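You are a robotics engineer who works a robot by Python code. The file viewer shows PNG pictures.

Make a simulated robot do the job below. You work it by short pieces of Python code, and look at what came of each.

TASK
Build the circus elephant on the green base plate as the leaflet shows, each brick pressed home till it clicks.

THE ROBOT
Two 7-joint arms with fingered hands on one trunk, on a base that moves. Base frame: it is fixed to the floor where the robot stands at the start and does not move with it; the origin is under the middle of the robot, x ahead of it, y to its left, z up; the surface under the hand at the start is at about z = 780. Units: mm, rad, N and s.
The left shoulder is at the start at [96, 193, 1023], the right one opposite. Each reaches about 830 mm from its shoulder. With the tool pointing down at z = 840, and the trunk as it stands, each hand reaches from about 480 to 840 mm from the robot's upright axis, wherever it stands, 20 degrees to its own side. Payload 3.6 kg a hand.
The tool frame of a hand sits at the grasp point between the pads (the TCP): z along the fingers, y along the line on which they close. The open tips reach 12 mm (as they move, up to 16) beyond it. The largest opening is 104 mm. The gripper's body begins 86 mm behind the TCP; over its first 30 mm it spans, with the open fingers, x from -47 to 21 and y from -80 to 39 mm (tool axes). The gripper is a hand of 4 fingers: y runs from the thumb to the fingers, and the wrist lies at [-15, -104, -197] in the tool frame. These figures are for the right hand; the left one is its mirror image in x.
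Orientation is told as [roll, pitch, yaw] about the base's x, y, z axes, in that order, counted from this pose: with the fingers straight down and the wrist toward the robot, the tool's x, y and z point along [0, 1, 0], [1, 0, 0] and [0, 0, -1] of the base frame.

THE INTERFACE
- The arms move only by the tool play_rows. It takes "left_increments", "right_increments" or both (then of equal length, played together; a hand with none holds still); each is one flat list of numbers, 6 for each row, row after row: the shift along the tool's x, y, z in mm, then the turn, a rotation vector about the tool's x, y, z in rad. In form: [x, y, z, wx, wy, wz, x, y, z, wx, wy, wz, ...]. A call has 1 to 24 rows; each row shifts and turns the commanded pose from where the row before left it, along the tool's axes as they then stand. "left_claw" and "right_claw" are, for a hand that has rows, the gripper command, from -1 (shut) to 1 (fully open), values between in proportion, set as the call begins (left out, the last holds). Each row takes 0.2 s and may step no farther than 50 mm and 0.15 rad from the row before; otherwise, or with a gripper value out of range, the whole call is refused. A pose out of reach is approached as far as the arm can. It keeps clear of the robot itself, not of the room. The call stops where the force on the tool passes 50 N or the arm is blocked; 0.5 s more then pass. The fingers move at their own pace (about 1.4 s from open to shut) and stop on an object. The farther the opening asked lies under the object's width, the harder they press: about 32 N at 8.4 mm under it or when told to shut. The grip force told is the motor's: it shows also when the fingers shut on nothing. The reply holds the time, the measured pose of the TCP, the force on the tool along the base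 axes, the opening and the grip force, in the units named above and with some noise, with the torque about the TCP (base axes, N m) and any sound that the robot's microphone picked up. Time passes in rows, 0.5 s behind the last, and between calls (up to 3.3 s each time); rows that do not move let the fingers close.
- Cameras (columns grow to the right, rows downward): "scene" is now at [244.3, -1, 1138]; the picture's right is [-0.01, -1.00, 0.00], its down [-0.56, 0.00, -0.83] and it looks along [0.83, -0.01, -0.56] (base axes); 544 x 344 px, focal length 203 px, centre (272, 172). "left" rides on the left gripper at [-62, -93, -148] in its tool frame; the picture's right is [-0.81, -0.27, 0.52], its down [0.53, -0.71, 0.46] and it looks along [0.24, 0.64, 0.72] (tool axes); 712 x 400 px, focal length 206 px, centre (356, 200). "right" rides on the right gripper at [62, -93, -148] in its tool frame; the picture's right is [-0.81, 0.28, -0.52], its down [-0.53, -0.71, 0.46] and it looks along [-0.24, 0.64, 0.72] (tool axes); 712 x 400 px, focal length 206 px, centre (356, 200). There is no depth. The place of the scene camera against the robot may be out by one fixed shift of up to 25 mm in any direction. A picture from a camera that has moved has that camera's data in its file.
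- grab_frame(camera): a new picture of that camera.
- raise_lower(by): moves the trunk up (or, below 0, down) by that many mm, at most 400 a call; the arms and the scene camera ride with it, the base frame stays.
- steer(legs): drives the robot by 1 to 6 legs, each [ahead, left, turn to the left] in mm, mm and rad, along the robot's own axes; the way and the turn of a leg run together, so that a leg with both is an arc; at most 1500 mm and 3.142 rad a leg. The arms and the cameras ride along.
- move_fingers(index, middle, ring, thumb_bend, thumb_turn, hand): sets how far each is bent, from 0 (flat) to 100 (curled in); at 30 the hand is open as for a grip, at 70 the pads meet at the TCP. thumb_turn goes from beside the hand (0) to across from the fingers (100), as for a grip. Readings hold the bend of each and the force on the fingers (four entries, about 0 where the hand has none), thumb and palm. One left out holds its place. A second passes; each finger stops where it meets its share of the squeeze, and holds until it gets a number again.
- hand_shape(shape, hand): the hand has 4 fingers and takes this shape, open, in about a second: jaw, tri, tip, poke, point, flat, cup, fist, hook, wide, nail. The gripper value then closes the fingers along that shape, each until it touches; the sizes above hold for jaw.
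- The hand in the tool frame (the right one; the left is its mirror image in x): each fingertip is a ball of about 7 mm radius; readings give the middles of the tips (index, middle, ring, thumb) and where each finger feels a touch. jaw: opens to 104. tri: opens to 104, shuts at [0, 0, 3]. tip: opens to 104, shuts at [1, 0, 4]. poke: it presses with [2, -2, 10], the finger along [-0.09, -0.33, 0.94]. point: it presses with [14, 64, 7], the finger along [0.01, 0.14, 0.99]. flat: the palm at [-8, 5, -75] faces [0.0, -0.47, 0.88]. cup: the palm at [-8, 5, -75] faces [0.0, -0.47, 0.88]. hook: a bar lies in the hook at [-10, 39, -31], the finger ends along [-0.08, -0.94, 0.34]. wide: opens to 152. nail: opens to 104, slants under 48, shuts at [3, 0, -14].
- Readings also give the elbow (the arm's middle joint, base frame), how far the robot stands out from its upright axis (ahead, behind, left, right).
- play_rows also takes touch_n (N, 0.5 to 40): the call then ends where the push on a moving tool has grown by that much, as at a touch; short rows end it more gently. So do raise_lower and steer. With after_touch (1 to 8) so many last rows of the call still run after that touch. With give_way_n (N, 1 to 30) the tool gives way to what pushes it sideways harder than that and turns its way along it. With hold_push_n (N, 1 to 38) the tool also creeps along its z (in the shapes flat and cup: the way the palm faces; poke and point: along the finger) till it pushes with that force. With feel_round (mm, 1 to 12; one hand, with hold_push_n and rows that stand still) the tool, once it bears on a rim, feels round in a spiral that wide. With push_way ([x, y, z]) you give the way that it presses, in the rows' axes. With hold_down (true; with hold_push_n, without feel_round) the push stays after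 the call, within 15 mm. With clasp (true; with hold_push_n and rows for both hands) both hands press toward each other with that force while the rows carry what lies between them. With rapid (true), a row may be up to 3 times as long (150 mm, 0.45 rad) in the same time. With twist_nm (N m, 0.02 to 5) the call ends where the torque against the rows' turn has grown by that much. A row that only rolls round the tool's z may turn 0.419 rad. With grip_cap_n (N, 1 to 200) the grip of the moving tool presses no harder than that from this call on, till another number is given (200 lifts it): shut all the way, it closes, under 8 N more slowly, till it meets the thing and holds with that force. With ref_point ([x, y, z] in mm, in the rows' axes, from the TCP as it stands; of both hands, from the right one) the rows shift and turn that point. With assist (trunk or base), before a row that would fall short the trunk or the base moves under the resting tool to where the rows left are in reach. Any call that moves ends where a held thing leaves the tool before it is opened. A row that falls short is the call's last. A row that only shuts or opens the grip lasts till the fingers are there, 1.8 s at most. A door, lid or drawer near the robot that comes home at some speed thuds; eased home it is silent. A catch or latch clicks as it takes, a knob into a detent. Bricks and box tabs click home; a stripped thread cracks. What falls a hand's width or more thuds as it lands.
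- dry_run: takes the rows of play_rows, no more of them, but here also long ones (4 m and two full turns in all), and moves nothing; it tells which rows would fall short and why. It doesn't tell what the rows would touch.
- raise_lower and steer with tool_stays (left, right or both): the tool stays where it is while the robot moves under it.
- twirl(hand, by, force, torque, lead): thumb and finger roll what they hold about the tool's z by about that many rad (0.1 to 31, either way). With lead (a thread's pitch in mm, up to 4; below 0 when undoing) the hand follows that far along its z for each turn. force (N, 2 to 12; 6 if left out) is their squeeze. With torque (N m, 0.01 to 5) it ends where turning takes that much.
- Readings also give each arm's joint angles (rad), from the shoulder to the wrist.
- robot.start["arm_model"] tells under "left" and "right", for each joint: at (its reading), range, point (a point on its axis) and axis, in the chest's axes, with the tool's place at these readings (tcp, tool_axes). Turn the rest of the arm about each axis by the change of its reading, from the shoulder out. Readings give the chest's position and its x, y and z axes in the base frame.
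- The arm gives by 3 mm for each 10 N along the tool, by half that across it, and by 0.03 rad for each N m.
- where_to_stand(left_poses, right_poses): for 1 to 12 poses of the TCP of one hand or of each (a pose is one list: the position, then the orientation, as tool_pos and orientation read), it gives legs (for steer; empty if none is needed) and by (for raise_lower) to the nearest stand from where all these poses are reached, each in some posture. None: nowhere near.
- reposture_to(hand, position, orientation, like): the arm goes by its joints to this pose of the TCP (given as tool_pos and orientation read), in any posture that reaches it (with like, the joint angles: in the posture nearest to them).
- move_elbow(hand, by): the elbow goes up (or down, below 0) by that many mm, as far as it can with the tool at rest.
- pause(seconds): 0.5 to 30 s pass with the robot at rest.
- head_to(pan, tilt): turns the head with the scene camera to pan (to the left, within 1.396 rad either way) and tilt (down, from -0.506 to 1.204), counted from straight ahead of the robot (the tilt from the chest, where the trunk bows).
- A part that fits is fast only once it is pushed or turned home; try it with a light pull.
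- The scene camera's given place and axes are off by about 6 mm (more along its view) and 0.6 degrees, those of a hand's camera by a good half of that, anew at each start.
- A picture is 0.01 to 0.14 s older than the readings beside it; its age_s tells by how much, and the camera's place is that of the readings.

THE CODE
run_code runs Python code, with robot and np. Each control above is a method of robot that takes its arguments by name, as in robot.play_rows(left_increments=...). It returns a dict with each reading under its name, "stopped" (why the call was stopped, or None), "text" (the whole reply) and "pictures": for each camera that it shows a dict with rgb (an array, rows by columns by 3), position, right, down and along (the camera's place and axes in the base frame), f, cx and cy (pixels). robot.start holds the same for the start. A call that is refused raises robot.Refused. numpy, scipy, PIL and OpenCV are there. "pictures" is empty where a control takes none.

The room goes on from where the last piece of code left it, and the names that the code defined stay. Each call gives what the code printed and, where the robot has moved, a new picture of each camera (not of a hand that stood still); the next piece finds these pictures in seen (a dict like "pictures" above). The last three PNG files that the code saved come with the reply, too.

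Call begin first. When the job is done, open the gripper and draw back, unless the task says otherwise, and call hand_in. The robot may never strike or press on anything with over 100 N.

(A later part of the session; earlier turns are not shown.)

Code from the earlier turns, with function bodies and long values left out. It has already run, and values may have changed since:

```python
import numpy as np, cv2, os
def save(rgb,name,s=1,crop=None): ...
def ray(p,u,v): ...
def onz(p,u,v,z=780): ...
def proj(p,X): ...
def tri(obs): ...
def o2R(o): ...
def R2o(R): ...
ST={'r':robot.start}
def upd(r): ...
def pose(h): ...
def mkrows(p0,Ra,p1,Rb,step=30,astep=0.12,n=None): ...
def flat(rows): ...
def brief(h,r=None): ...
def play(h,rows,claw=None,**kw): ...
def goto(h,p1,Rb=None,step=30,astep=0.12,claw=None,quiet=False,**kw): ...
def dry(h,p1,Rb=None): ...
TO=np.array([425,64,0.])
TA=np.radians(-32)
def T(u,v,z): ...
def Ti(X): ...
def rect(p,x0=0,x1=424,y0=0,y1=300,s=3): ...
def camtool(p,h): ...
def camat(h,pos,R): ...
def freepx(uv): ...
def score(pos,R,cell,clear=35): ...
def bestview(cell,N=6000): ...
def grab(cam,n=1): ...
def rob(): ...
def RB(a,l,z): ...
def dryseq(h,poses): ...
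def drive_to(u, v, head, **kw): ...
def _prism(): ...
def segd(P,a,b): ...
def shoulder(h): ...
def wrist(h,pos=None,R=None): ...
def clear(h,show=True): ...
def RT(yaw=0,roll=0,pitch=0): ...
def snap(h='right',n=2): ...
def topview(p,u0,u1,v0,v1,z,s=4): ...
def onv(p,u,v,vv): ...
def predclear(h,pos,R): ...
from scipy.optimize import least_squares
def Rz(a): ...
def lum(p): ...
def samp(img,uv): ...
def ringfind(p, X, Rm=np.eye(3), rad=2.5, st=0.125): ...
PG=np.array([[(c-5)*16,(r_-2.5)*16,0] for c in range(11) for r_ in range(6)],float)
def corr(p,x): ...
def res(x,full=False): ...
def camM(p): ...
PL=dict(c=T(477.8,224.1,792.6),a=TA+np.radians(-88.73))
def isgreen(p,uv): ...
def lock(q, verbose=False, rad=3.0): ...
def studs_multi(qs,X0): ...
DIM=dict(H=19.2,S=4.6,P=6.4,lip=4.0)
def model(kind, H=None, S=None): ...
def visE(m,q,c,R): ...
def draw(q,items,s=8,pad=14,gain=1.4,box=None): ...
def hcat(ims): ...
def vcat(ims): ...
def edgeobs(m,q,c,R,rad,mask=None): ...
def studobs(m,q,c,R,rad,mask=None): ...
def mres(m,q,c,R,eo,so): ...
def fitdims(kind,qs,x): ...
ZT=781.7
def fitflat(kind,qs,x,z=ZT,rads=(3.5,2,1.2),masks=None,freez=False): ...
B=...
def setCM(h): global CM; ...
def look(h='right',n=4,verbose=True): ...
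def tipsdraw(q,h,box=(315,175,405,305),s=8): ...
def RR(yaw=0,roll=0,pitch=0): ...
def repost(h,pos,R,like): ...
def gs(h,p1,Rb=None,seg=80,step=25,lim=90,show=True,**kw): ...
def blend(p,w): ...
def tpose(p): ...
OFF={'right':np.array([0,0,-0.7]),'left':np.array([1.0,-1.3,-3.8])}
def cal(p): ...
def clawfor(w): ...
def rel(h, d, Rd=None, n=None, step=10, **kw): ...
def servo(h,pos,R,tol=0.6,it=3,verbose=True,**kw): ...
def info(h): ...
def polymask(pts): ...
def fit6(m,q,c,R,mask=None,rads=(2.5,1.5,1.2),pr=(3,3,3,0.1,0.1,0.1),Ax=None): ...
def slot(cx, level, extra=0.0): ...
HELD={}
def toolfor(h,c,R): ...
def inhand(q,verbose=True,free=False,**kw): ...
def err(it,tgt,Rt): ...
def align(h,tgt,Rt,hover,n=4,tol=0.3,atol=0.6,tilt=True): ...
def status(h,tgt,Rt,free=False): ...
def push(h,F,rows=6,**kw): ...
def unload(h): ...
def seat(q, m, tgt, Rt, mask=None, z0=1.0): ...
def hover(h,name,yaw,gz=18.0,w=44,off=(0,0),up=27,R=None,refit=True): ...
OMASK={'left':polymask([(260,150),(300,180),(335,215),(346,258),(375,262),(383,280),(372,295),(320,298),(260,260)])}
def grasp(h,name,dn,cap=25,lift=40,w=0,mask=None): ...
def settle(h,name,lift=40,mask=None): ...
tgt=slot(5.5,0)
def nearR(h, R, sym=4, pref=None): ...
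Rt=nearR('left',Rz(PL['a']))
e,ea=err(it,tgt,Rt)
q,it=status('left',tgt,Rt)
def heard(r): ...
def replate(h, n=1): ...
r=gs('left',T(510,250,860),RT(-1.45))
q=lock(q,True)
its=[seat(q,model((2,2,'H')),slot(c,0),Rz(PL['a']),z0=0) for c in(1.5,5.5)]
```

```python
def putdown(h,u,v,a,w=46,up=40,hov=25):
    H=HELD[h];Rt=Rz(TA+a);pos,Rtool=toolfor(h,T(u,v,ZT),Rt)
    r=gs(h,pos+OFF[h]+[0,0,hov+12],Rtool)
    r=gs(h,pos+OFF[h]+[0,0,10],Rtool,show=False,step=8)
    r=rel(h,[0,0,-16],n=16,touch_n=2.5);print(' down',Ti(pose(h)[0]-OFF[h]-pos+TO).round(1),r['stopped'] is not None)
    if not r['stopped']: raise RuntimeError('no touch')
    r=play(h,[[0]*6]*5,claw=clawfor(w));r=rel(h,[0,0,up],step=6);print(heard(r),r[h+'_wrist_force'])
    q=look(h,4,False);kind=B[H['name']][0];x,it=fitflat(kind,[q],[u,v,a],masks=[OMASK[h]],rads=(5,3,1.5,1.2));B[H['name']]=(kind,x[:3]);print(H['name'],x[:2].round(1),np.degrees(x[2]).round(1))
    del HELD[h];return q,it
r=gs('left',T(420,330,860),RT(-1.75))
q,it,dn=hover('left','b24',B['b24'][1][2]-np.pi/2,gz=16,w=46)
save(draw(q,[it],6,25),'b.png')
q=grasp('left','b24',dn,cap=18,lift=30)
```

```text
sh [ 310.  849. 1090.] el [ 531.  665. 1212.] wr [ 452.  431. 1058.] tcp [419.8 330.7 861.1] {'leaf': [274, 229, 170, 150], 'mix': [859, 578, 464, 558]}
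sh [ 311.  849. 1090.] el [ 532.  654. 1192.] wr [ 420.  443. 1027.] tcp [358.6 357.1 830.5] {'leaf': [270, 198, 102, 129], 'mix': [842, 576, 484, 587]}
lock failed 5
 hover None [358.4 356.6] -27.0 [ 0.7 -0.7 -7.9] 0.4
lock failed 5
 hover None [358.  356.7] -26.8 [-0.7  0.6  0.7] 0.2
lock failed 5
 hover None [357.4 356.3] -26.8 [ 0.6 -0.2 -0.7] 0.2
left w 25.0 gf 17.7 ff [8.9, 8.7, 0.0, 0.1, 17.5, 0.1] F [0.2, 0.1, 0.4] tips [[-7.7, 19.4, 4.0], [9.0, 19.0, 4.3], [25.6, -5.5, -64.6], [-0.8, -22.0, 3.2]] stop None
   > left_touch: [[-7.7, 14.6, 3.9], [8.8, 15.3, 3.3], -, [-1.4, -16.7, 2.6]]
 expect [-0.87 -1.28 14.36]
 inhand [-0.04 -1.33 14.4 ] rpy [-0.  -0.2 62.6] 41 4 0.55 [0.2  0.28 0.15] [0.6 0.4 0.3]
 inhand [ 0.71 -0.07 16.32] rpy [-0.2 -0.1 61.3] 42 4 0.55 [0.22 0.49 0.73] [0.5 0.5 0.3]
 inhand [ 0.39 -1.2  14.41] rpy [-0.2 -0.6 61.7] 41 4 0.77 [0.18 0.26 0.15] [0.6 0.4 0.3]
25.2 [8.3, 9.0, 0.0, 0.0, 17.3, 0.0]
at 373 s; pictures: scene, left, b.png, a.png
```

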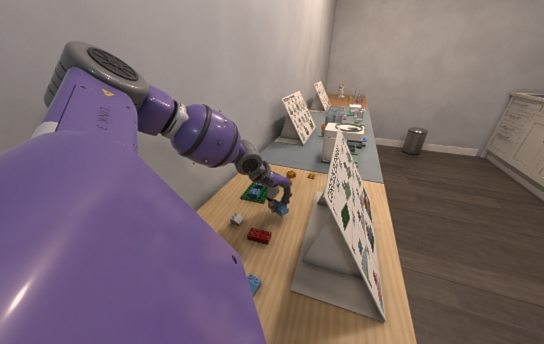

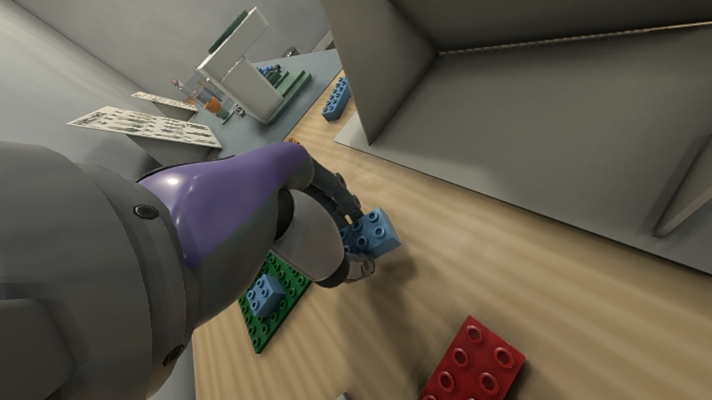

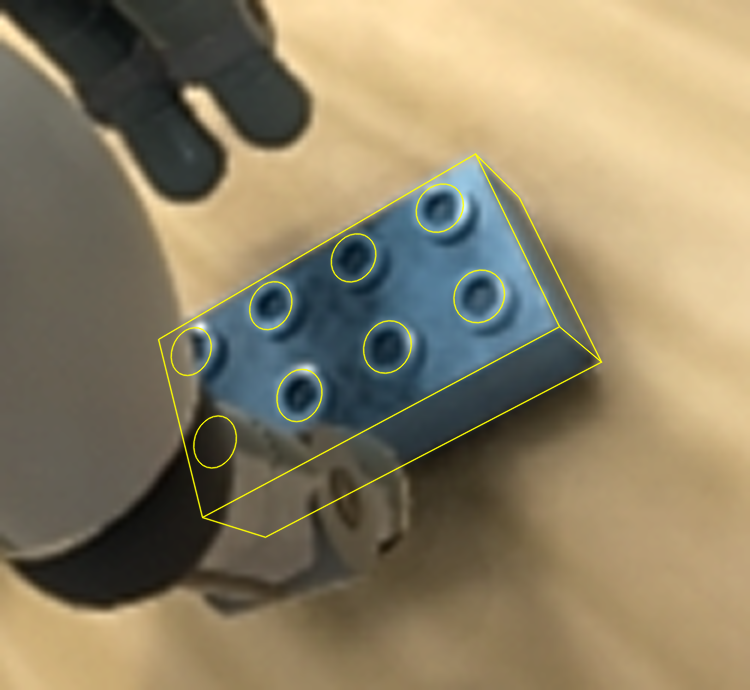

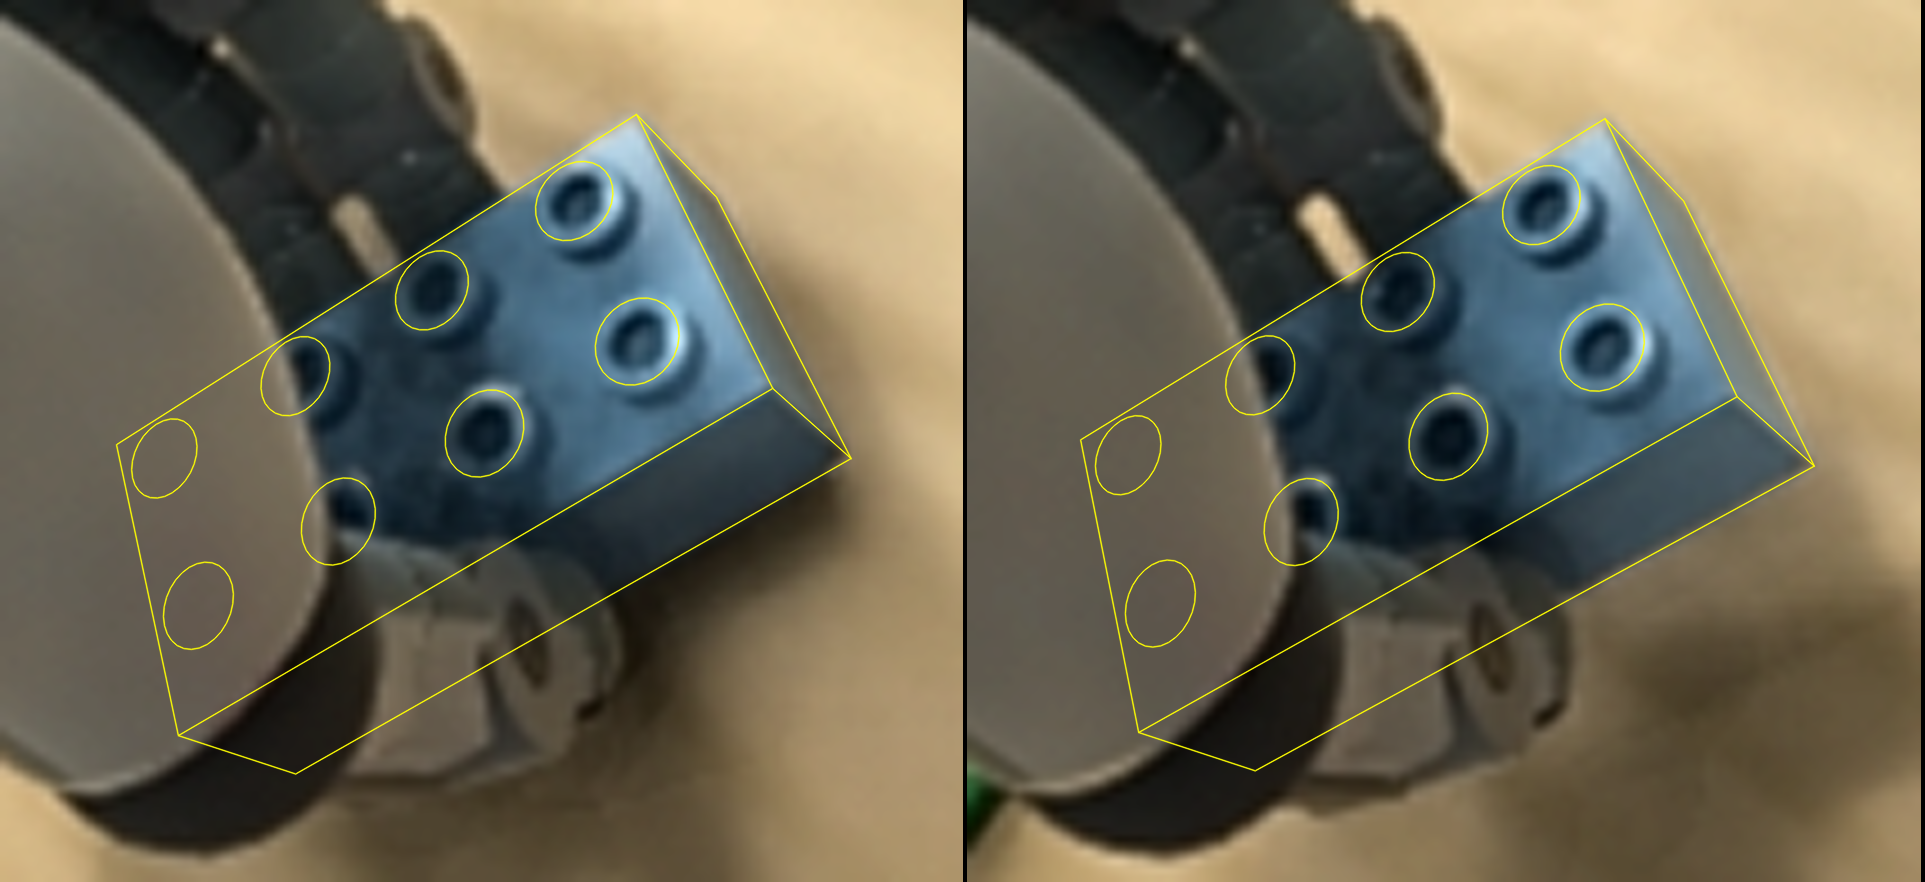

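```python
q,it=putdown('left',405,352,0.0);ims=[draw(q,[it],5,25)]
r=gs('left',T(450,400,850),RT(-1.6))
q,it,dn=hover('left','white',B['white'][1][2]-1.5*np.pi,gz=14.5,w=45,off=(-3.5,0))
ims.append(draw(q,[it],8,20));save(hcat(ims),'b.png')
```

```text
sh [ 311.  849. 1090.] el [ 539.  662. 1194.] wr [ 425.  455. 1027.] tcp [405.2 351.8 830.5] {'leaf': [273, 203, 144, 128], 'mix': [851, 589, 486, 564]}
 down [-0.3  0.2  0.7] True
[] [-0.3, -0.5, -0.2]
lock failed 0
b24 [405.3 352.3] -0.9
sh [ 310.  848. 1090.] el [ 547.  707. 1237.] wr [ 466.  504. 1047.] tcp [448.6 400.4 849.4] {'leaf': [283, 243, 191, 165], 'mix': [909, 648, 539, 618]}
sh [ 311.  848. 1090.] el [ 567.  721. 1226.] wr [ 498.  523. 1026.] tcp [479.6 420.  828.6] {'leaf': [285, 276, 215, 200], 'mix': [923, 672, 570, 641]}
 hover 10 [474.4 421.8] 180.1 [ 0.9  0.1 -7.3] 2.0
 hover 11 [474.3 421.6] 179.9 [-0.3  1.5  0.3] 0.1
 hover 11 [474.2 421.7] 180.3 [ 0.4 -0.4 -0. ] 0.3
at 387 s; pictures: scene, left, b.png
```

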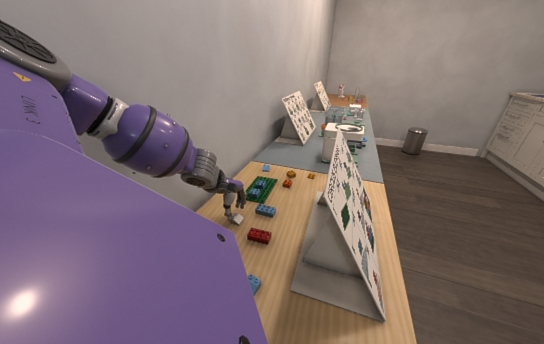

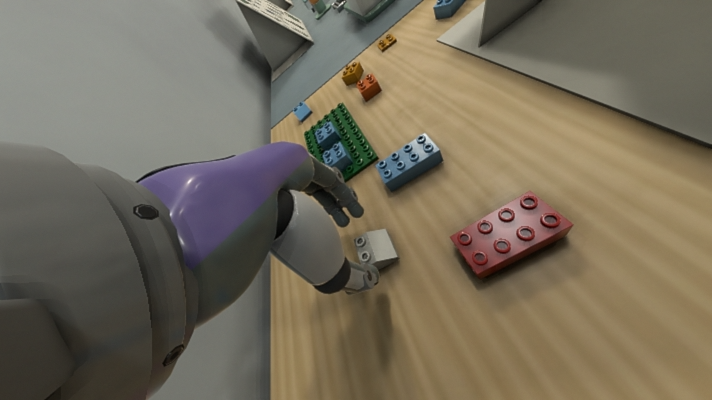

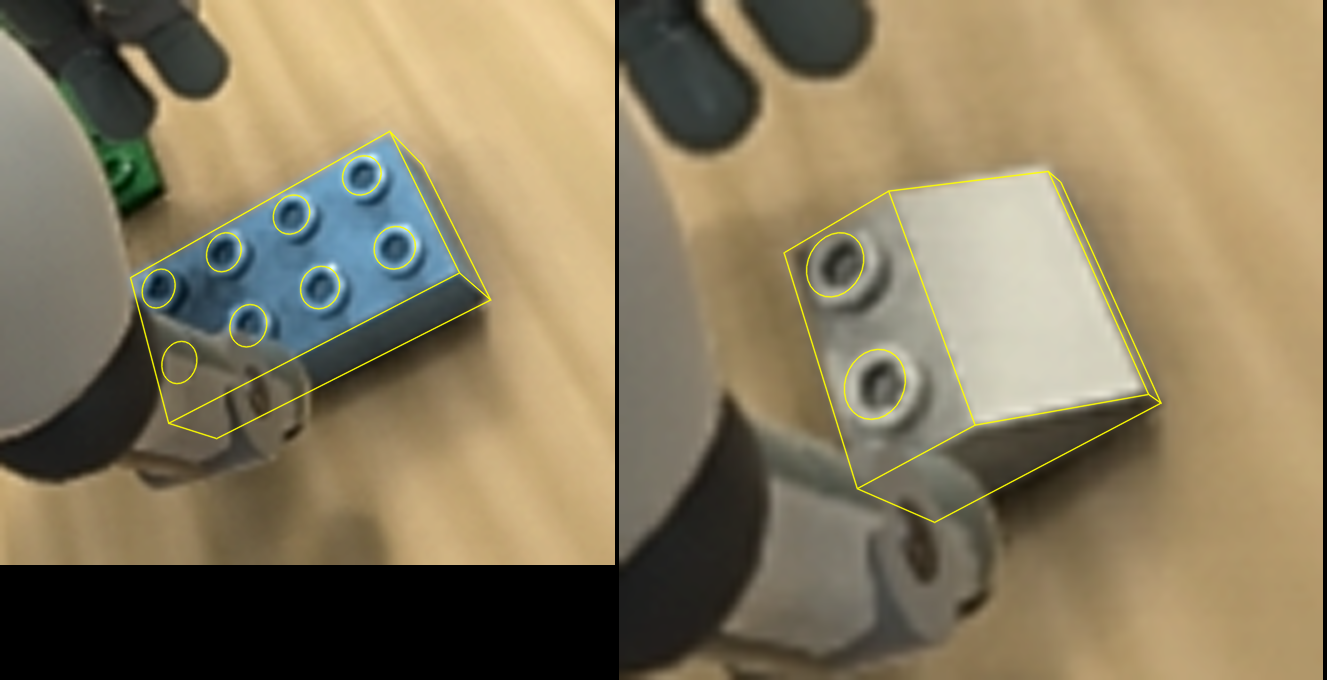

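```python
DIM['lip']=5.5
q=grasp('left','white',dn,cap=18,lift=30)
if q is not None and 20<ST['r']['left_width']<32:
    pos,Rtool=toolfor('left',T(478,358,ZT),Rz(TA-np.radians(45)))
    print(dry('left',pos+[0,0,40],Rtool))
```

```text
left w 25.3 gf 17.8 ff [8.8, 9.2, 0.1, 0.0, 17.9, 0.1] F [0.0, 0.1, 1.2] tips [[-9.1, 21.5, 4.2], [8.7, 19.7, 3.5], [24.9, -6.4, -62.9], [-0.5, -19.9, 3.4]] stop None
   > left_touch: [[-9.3, 15.5, 4.5], [8.7, 15.7, 4.2], -, [-0.2, -16.0, 2.6]]
 expect [-3.41  1.4  15.33]
 inhand [-4.32  1.06 15.33] rpy [ -0.3  -1.5 -90.1] 30 0 0.44 [0.32 0.35 0.15] [1.1 1.2 0.7]
 inhand [-4.47  1.24 15.69] rpy [ -0.4  -2.4 -90.4] 33 0 0.42 [0.4  1.02 1.44] [1.2 1.1 0.8]
 inhand [-4.53  0.91 15.33] rpy [ -0.9  -2.2 -90.4] 31 0 0.43 [0.24 0.35 0.15] [1.1 1.  0.6]
25.3 [8.9, 9.2, 0.1, 0.1, 18.0, 0.0]
every row is in reach
left fingertips at the last pose, as now bent (base frame): [[1041.0, 114.0, 833.0], [1036.0, 131.0, 834.0], [1008.0, 139.0, 903.0], [999.0, 114.0, 834.0]]
at 394 s; pictures: scene, left, a.png
```

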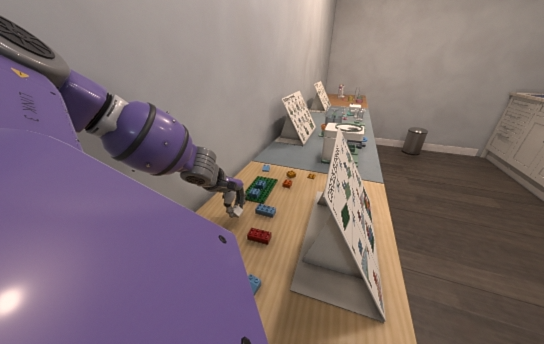

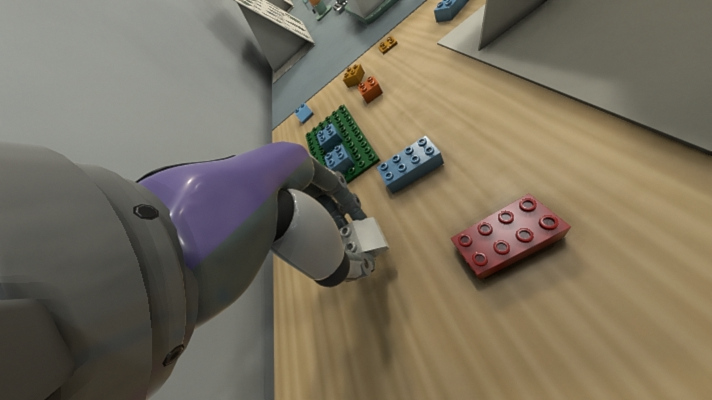

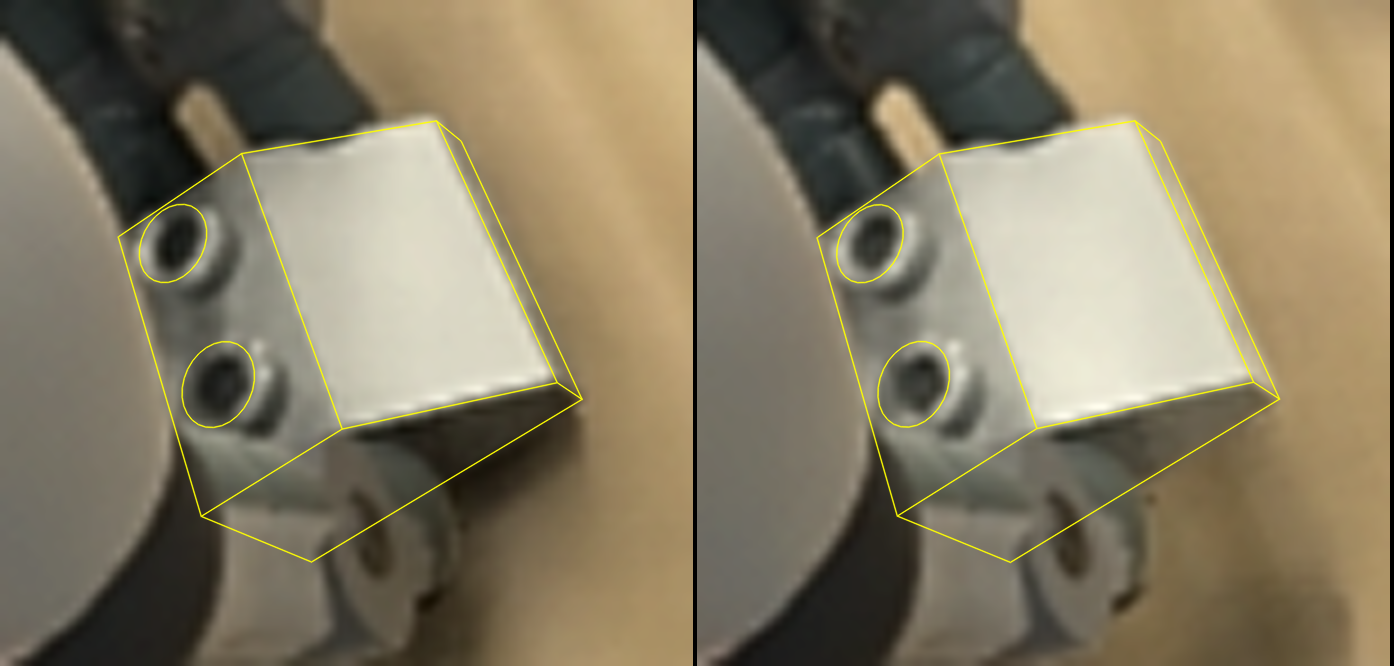

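```python
r=gs('left',T(480,380,840),RT(-1.0))
q,it=putdown('left',478,358,-np.radians(45));ims=[draw(q,[it],8,20)];Qw=q
r=gs('left',T(470,400,870),RT(-0.3))
r=drive_to(185,1080,rob()[1],tool_stays='left');clear('left')
q,it,dn=hover('left','b3',B['b3'][1][2],gz=16,w=45)
print(ST['r']['left_joint angles']);ims.append(draw(q,[it],8,30));save(hcat(ims),'b.png')
```

```text
sh [ 311.  848. 1090.] el [ 562.  687. 1193.] wr [ 436.  477. 1036.] tcp [479.9 380.7 839.5] {'leaf': [280, 213, 213, 155], 'mix': [881, 614, 531, 547]}
sh [ 310.  848. 1094.] el [ 456.  572. 1065.] wr [ 394.  291. 1026.] tcp [474.5 360.2 829.7] {'leaf': [204, 171, 171, 235], 'mix': [715, 425, 425, 388]}
 down [ 1.6  0.2 -0.1] True
[] [-0.5, -0.8, 0.0]
white [477.9 357.3] -44.0
sh [ 309.  849. 1087.] el [ 558.  658. 1130.] wr [ 372.  444. 1066.] tcp [468.4 399.6 869.3] {'leaf': [270, 150, 150, 135], 'mix': [835, 578, 541, 490]}
robot [ 188.62 1074.77    0.  ] -2.419494639361815 None [364.0, 280.0, 749.0, 485.0]
sh [ 250.  876. 1088.] el [ 502.  694. 1134.] wr [ 373.  444. 1067.] tcp [468.2 400.1 869.7] {'leaf': [263, 150, 150, 136], 'mix': [855, 578, 541, 490]}
sh [ 251.  875. 1087.] el [ 531.  760. 1168.] wr [ 361.  570. 1028.] tcp [465.2 554.1 831.5] {'leaf': [289, 138, 138, 153], 'mix': [933, 694, 684, 610]}
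lock failed 5
 hover None [465.8 555.6] 0.6 [ 1.7  2.1 -7.7] 0.6
lock failed 4
 hover None [466.  556.5] 0.1 [ 0.9  0.2 -0.8] 0.5
lock failed 4
 hover None [465.8 556.1] -0.2 [-0.1 -0.5  0.4] 0.8
[1.62, 2.169, -1.562, 2.169, 1.175, -1.566, 2.538]
at 421 s; pictures: scene, right, left, b.png
```

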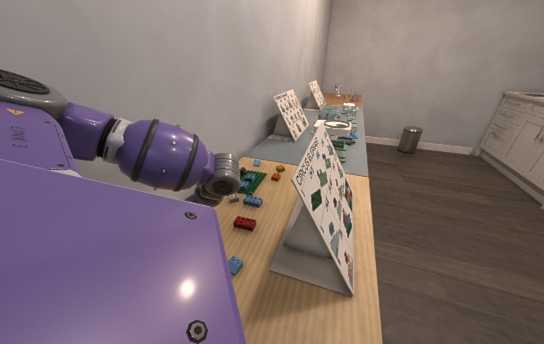

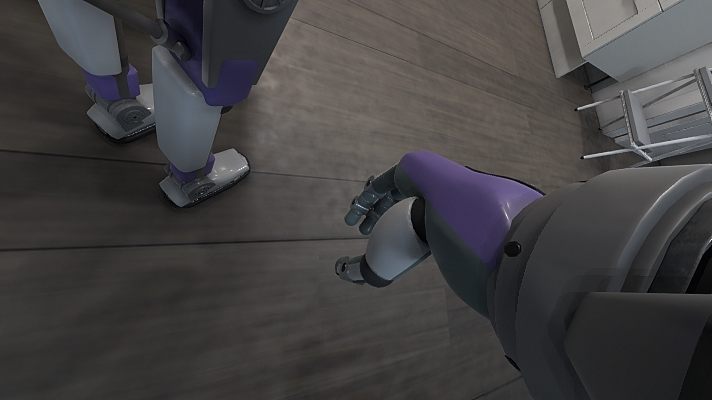

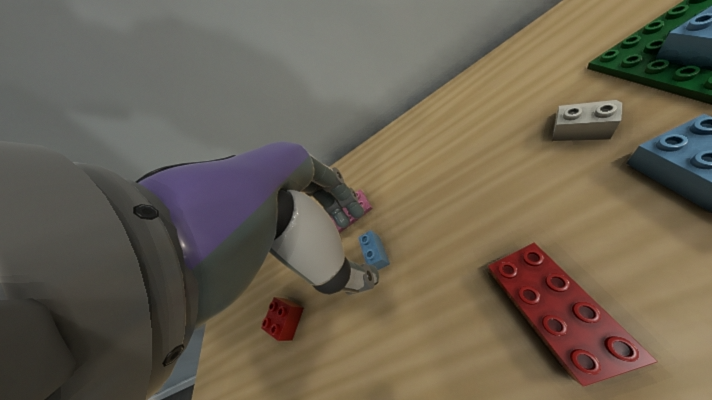

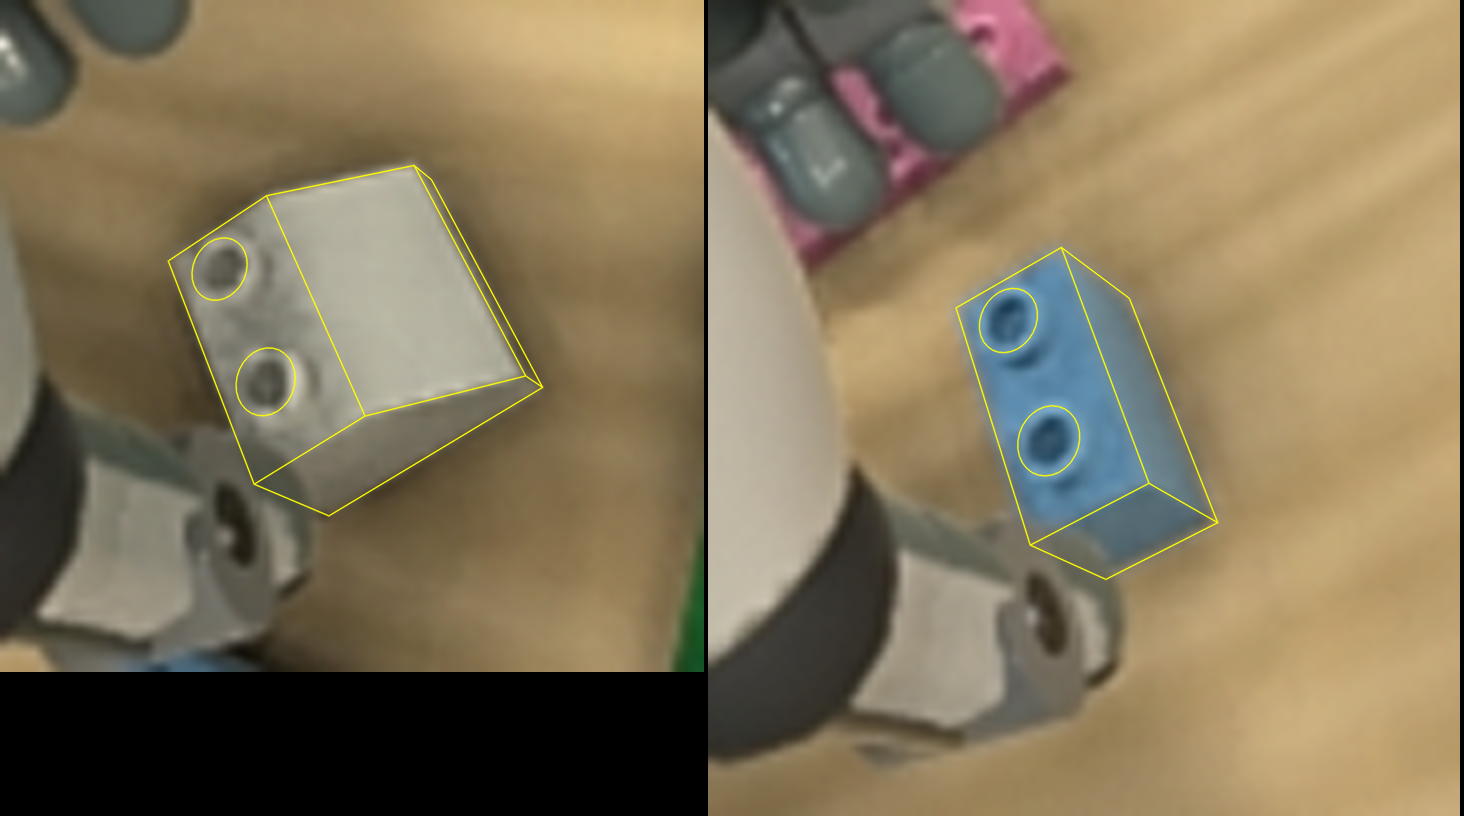

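```python
q=grasp('left','b3',dn,cap=15,lift=30)
```

```text
left w 25.1 gf 15.2 ff [6.5, 7.8, 0.0, 0.1, 14.4, 0.0] F [-0.1, 1.0, -0.2] tips [[-9.1, 18.9, 3.7], [8.9, 18.6, 3.5], [25.0, -5.5, -66.0], [0.2, -21.8, 3.1]] stop None
   > left_touch: [[-8.1, 14.9, 4.0], [7.6, 14.1, 4.0], -, [-0.4, -16.5, 2.9]]
lock failed 0
 expect [-0.2  -0.44 17.8 ]
 inhand [ 0.54 -0.09 17.8 ] rpy [ 1.5 -0.8 88.2] 28 2 0.68 [0.29 0.4  0.15] [1.  0.8 0.6]
lock failed 4
 inhand [ 0.74  0.37 18.62] rpy [ 0.8 -0.6 88.1] 30 2 0.65 [0.5  0.87 1.22] [0.9 0.7 0.6]
 inhand [ 0.46 -0.17 17.81] rpy [ 1.1 -0.5 88.2] 30 2 0.67 [0.23 0.37 0.15] [0.9 0.7 0.6]
25.1 [6.6, 7.8, 0.0, 0.1, 14.4, 0.0]
at 428 s; pictures: scene, left, a.png
```

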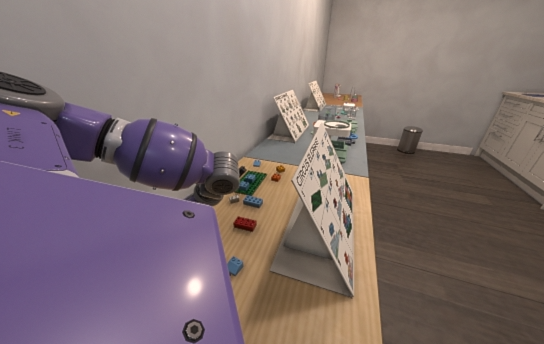

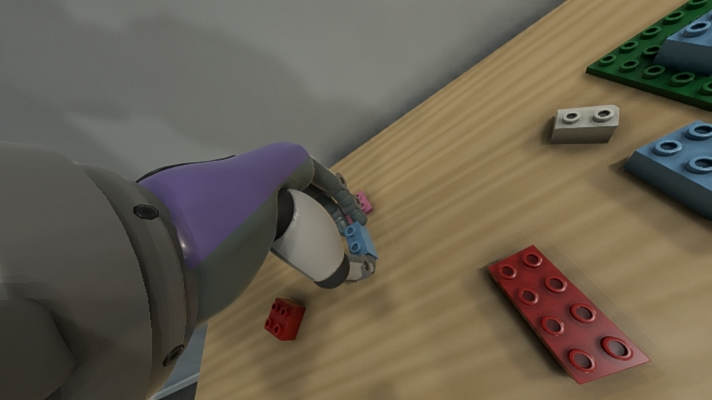

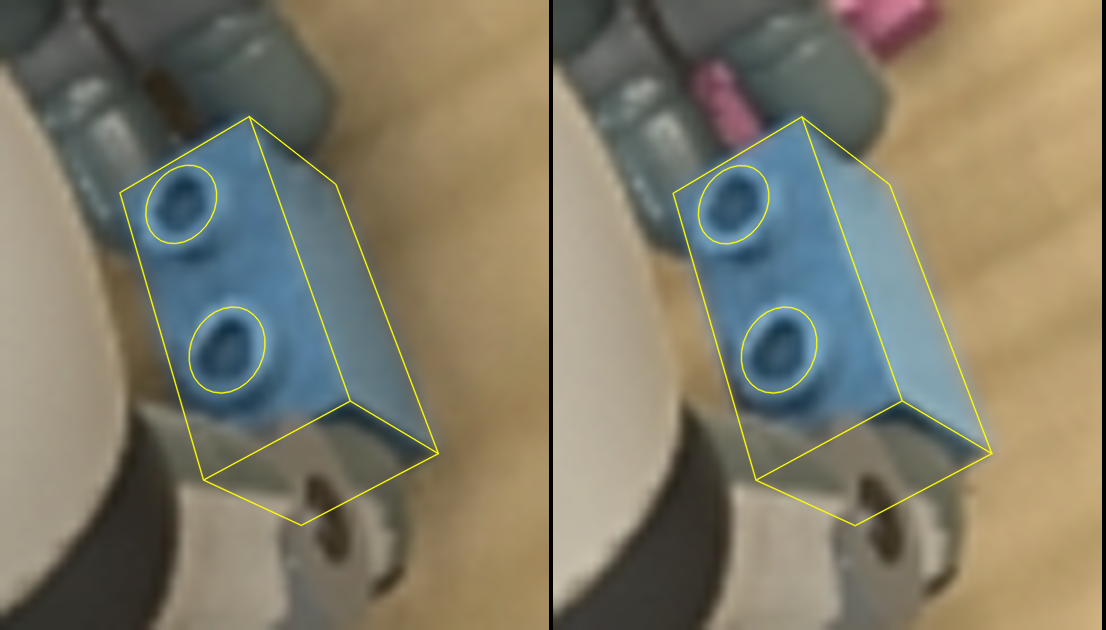

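```python
r=gs('left',T(460,430,850),RT(-0.7))
r=gs('left',T(390,290,845),RT(-1.5))
q,it=putdown('left',351,222,-np.pi/2,up=35);save(draw(q,[it],8,30),'b.png')
r=gs('left',T(400,400,850),RT(-1.7));print(r['left_joint angles'])
u,v,a=B['b1'][1];yw=a+np.pi/2-2*np.pi
print(np.degrees(yw),dryseq('left',[(T(380,520,850),RT(-2.4)),(T(u,v,840),RT(yw)),(T(u,v,796),RT(yw))]))
print(predclear('left',T(u,v,796),RT(yw)))
```

```text
sh [ 251.  876. 1088.] el [ 524.  737. 1161.] wr [ 389.  508. 1047.] tcp [457.5 429.6 850. ] {'leaf': [283, 165, 165, 124], 'mix': [908, 638, 569, 561]}
sh [ 251.  876. 1088.] el [ 481.  667. 1112.] wr [ 398.  398. 1042.] tcp [389.3 291.5 845.4] {'leaf': [243, 174, 136, 100], 'mix': [820, 531, 422, 500]}
sh [ 251.  876. 1088.] el [ 413.  607. 1068.] wr [ 371.  321. 1031.] tcp [353.4 220.2 832.8] {'leaf': [178, 149, 98, 78], 'mix': [742, 451, 351, 430]}
 down [-1.3  2.1 -1.5] True
[] [0.1, -0.5, -0.4]
b3 [349.8 223.5] -89.6
sh [ 251.  876. 1089.] el [ 525.  748. 1175.] wr [ 431.  500. 1050.] tcp [401.5 399.6 852.6] {'leaf': [288, 208, 150, 129], 'mix': [922, 638, 528, 620]}
[1.562, 2.143, -1.475, 1.805, 1.403, -0.531, 0.625]
-188.29417175291343 every row is in reach
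left fingertips at the last pose, as now bent (base frame): [[1011.0, 424.0, 791.0], [1000.0, 411.0, 791.0], [1017.0, 374.0, 851.0], [1052.0, 377.0, 792.0]]
{'el': array([ 528.,  768., 1191.]), 'D': 368, 'leaf': [293, 220, 71, 234], 'mix': [945, 701]}
at 447 s; pictures: scene, left, b.png
```

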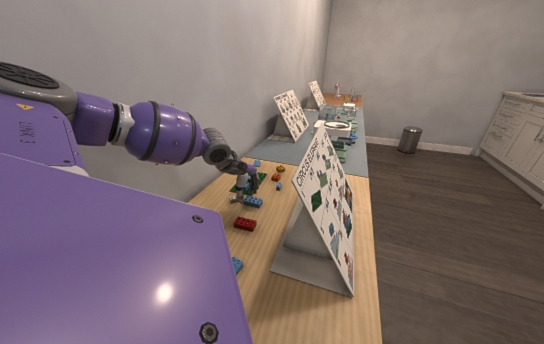

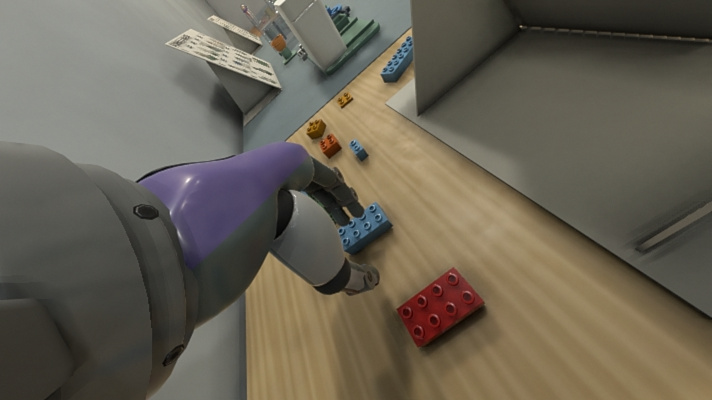

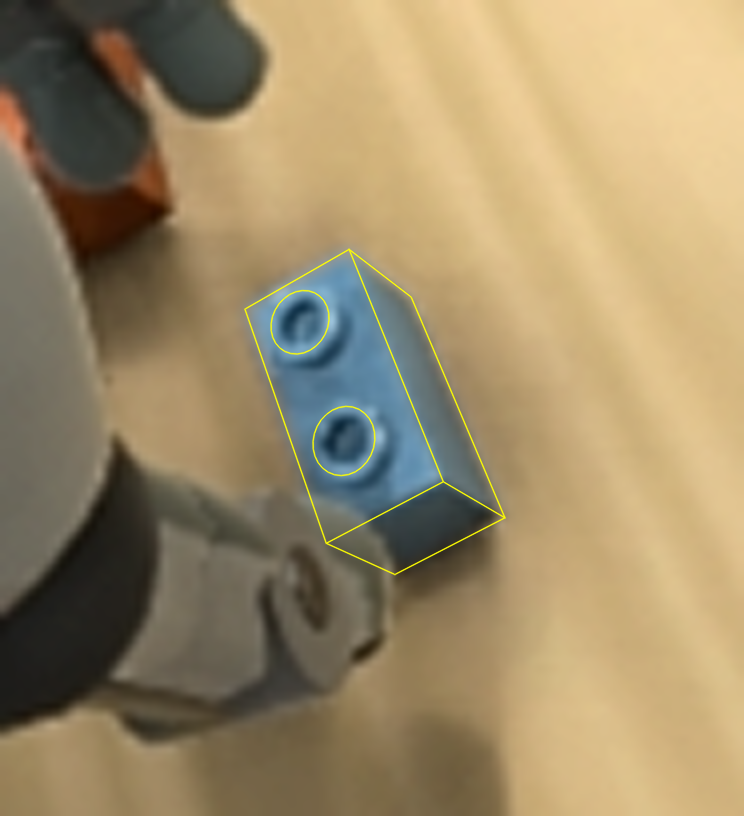

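```python
r=gs('left',T(385,520,850),RT(-2.4));print(r['left_joint angles'])
r=gs('left',T(350,590,845),RT(-3.1));print(r['left_joint angles'])
q,it,dn=hover('left','b1',yw,gz=14.5,w=45,off=(-3.5,0));print(ST['r']['left_joint angles'])
save(draw(q,[it],8,30),'b.png')
```

```text
sh [ 251.  876. 1089.] el [ 561.  845. 1131.] wr [ 474.  578. 1045.] tcp [385.6 518.6 849.4] {'leaf': [300, 251, 134, 197], 'mix': [996, 721, 643, 754]}
[1.934, 2.409, -1.689, 1.998, 2.004, -0.689, -0.639]
sh [ 252.  875. 1087.] el [ 562.  839. 1099.] wr [ 456.  579. 1043.] tcp [351.1 589.3 846.1] {'leaf': [299, 233, 102, 234], 'mix': [990, 718, 705, 786]}
[2.084, 2.405, -1.709, 2.044, 2.154, -1.107, -1.255]
sh [ 252.  875. 1087.] el [ 561.  821. 1090.] wr [ 436.  567. 1024.] tcp [335.5 598.1 827.1] {'leaf': [298, 214, 81, 229], 'mix': [977, 699, 698, 773]}
lock failed 0
 hover None [338.3 603.8] 79.2 [ 3.7  1.  -5.4] 2.7
lock failed 0
 hover None [339.1 603.4] 79.3 [0.4 0.2 0.2] 0.3
[2.105, 2.334, -1.787, 2.026, 2.145, -1.159, -1.426]
at 453 s; pictures: scene, left, b.png
```

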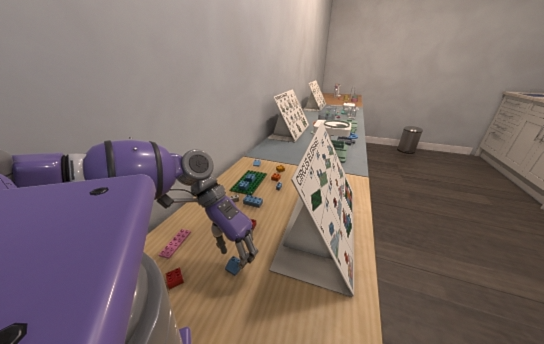

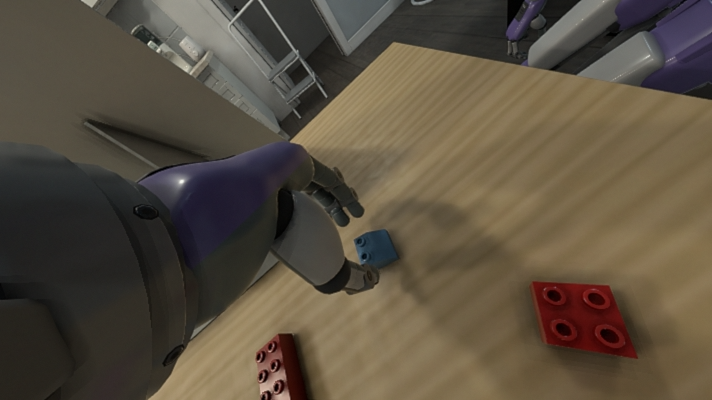

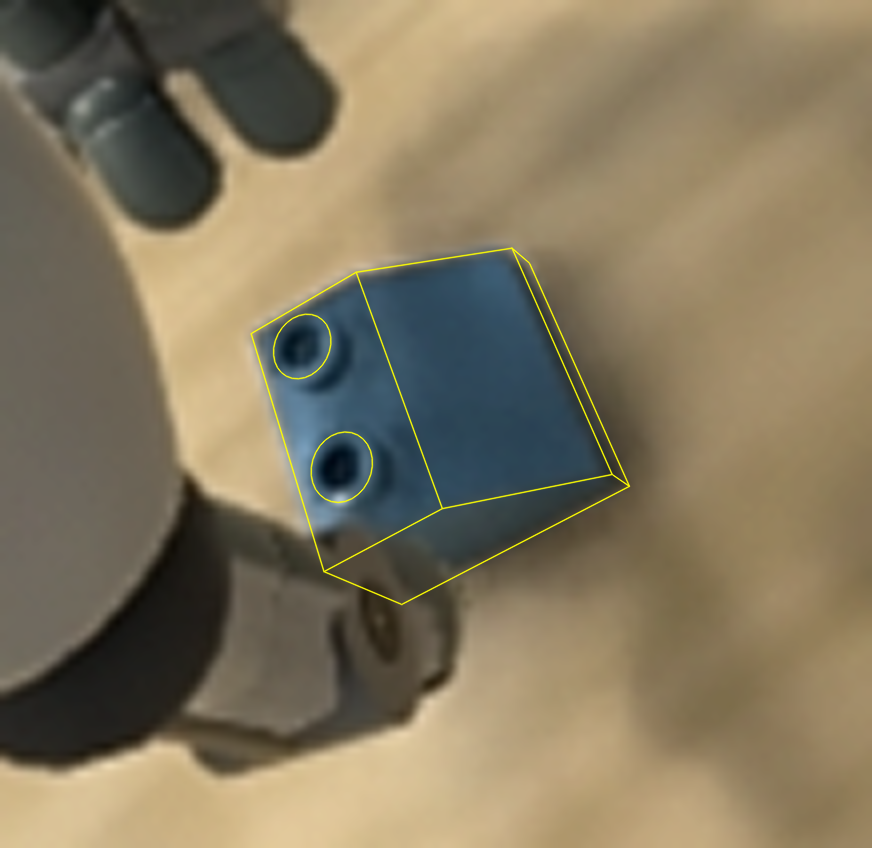

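```python
q=grasp('left','b1',dn,cap=18,lift=35)
assert q is not None and 20<ST['r']['left_width']<32
r=gs('left',T(385,520,850),RT(-2.4))
r=gs('left',T(400,380,850),RT(-1.7))
q,it=putdown('left',397,265,np.pi,up=40);ims=[draw(q,[it],8,20)]
r=gs('left',T(420,450,860),RT(-1.9))
u,v,a=B['red'][1];yw=a-np.pi
print(predclear('left',T(u,v,796),RT(yw)),predclear('left',T(430,570,850),RT(yw)),dryseq('left',[(T(u,v,840),RT(yw)),(T(u,v,796),RT(yw))]))
save(hcat(ims),'b.png')
```

```text
left w 26.5 gf 18.0 ff [8.4, 7.6, 0.0, 0.0, 16.2, 0.0] F [-0.6, -0.8, 0.2] tips [[-8.2, 21.4, 4.6], [9.0, 20.3, 2.1], [24.5, -4.9, -66.2], [-0.3, -20.8, 2.8]] stop None
   > left_touch: [[-8.2, 16.3, 3.9], [8.7, 16.0, 3.5], -, [0.5, -14.8, 2.4]]
lock failed 0
 expect [-3.94 -0.67 15.13]
 inhand [-3.43  0.15 15.13] rpy [ -2.2   0.6 166.8] 26 0 0.45 [0.3  0.4  0.15] [1.3 1.9 1.1]
lock failed 0
 inhand [-2.93  0.82 16.1 ] rpy [ -1.8   1.6 167.5] 29 0 0.79 [0.46 0.98 1.54] [1.4 1.7 0.9]
 inhand [-3.19  0.3  15.13] rpy [ -1.8   2.1 167.7] 30 0 0.89 [0.24 0.34 0.15] [1.3 1.7 0.9]
26.4 [8.3, 7.8, 0.0, 0.0, 16.1, 0.0]
sh [ 252.  876. 1090.] el [ 560.  843. 1133.] wr [ 473.  580. 1046.] tcp [386.8 519.8 849.4] {'leaf': [300, 249, 135, 197], 'mix': [995, 723, 644, 755]}
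sh [ 251.  875. 1089.] el [ 513.  727. 1172.] wr [ 431.  481. 1045.] tcp [403.  380.2 848. ] {'leaf': [280, 207, 149, 130], 'mix': [899, 619, 510, 600]}
sh [ 251.  875. 1089.] el [ 468.  648. 1107.] wr [ 424.  373. 1028.] tcp [401.7 264.  835.1] {'leaf': [230, 201, 142, 125], 'mix': [799, 511, 401, 481]}
 down [-1.5 -0.1  1. ] True
[] [0.4, -0.3, -0.2]
b1 [396.3 263.9] 179.6
sh [ 251.  876. 1088.] el [ 540.  793. 1189.] wr [ 469.  543. 1057.] tcp [420.5 449.5 860.3] {'leaf': [298, 246, 170, 168], 'mix': [970, 688, 579, 683]}
{'el': array([ 503.,  828., 1274.]), 'D': 311, 'leaf': [300, 347, 202, 317], 'mix': [1000, 895]} {'el': array([ 529.,  862., 1239.]), 'D': 346, 'leaf': [300, 288, 174, 237], 'mix': [1003, 792]} left hand would fall short: row 6, 7, 8, 9, 10, 11, 12 (row 6: joint 2 at its end (1 is at the shoulder); short by 5.0 mm and 0.0 rad; another posture of the arm reaches the last pose; with assist the robot looks for a place from which the rows are in reach)
left fingertips at the last pose, as now bent (base frame): [[1132.0, 402.0, 792.0], [1139.0, 385.0, 792.0], [1179.0, 383.0, 852.0], [1192.0, 415.0, 793.0]]
at 480 s; pictures: scene, left, a.png, b.png
```

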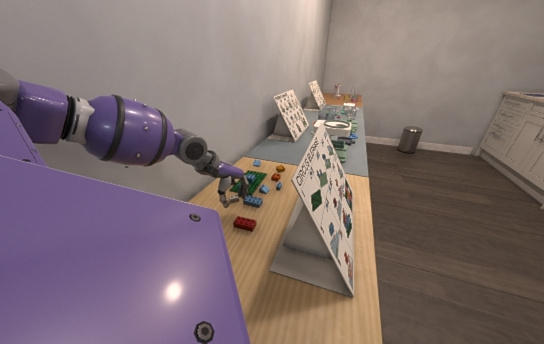

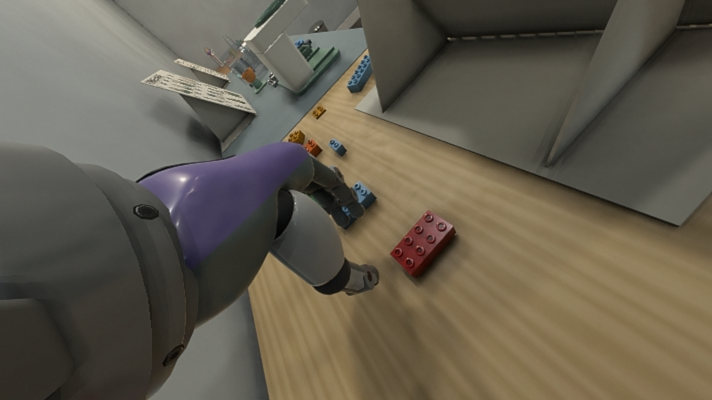

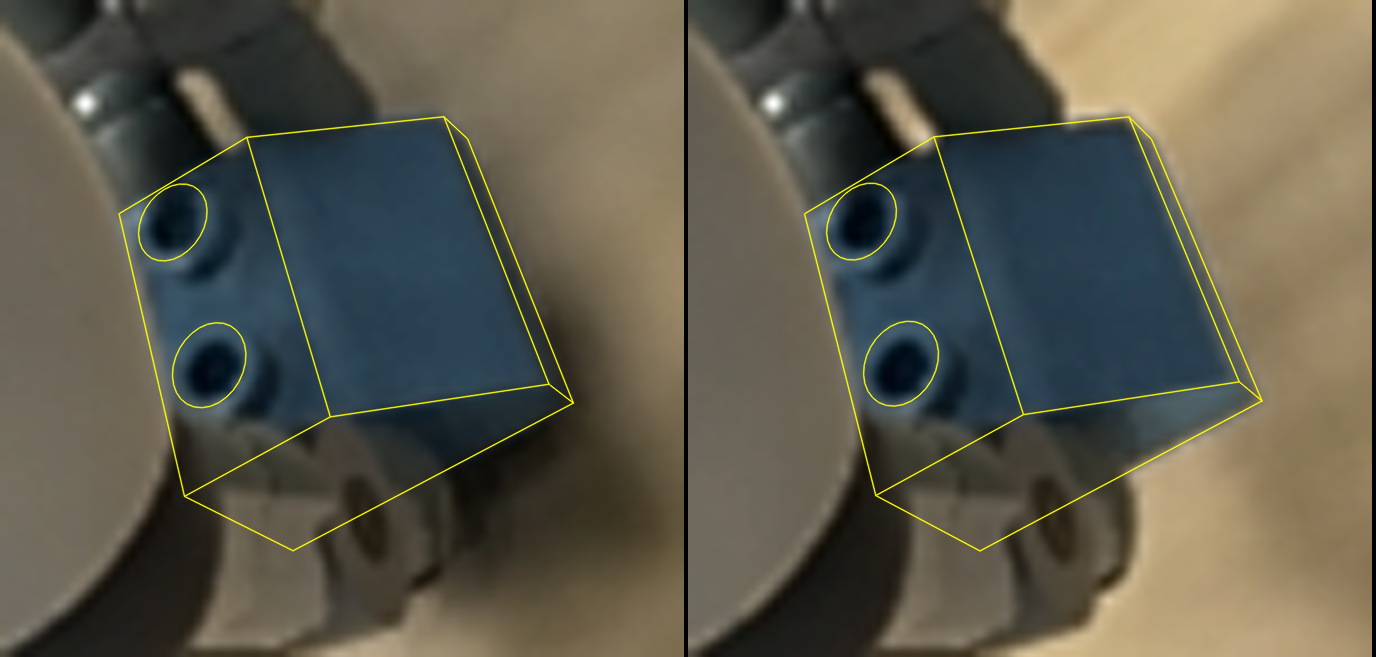

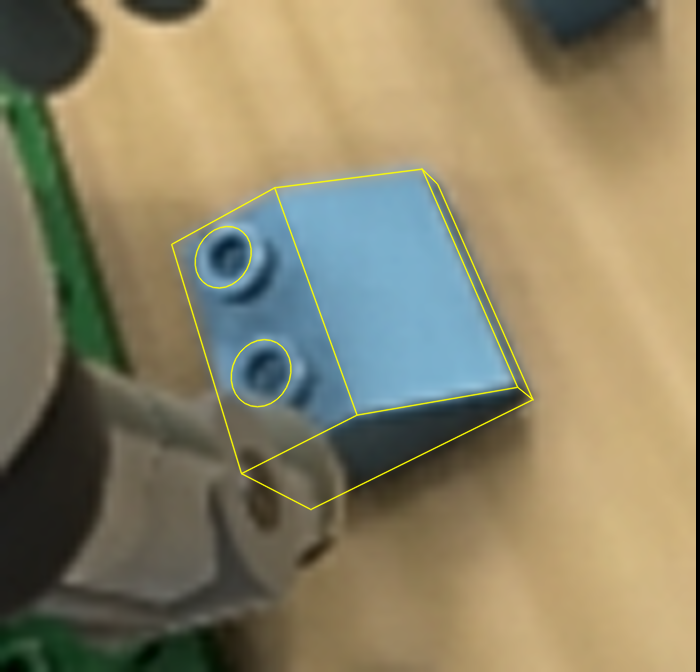

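```python
r=drive_to(130,1120,rob()[1],tool_stays='left');clear('left')
r=drive_to(60,1130,TA+np.radians(-107),tool_stays='left');clear('left');print(r['left_joint angles'],'cut short' in r['text'])
print(dryseq('left',[(T(u,v,840),RT(yw)),(T(u,v,796),RT(yw))]))
q,it,dn=hover('left','red',yw,gz=16,w=46);print(ST['r']['left_joint angles'])
save(draw(q,[it],8,30),'b.png')
```

```text
robot [ 129.76 1122.54    0.  ] -2.4224946393618145 None [280.0, 281.0, 753.0, 484.0]
sh [ 194.  921. 1087.] el [ 482.  820. 1144.] wr [ 470.  542. 1059.] tcp [421.4 449.3 861.4] {'leaf': [318, 246, 171, 168], 'mix': [974, 688, 579, 682]}
turn None
robot [  54.5  1135.99    0.  ] -1.8594946393618148 None [615.0, 281.0, 627.0, 484.0]
sh [ 216.  997. 1087.] el [ 481.  834. 1058.] wr [ 473.  544. 1059.] tcp [426.1 450.7 862.1] {'leaf': [352, 250, 176, 172], 'mix': [972, 691, 581, 684]}
[1.639, 1.374, -1.019, 1.244, 1.604, -0.955, -0.232] False
every row is in reach
left fingertips at the last pose, as now bent (base frame): [[1132.0, 402.0, 792.0], [1138.0, 385.0, 792.0], [1178.0, 383.0, 852.0], [1192.0, 415.0, 793.0]]
sh [ 216.  997. 1087.] el [ 520. 1014. 1155.] wr [ 523.  754. 1026.] tcp [447.4 679.5 829.7] {'leaf': [418, 346, 209, 317], 'mix': [1122, 899, 812, 920]}
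lock failed 0
 hover None [448.8 679.5] 52.1 [ 2.7  0.3 -6.3] 0.6
lock failed 0
 hover None [448.  679.4] 52.6 [-0.4  0.3  0.3] 0.4
[1.609, 2.049, -1.513, 1.88, 2.285, -0.609, -0.976]
at 495 s; pictures: scene, right, left, b.png
```

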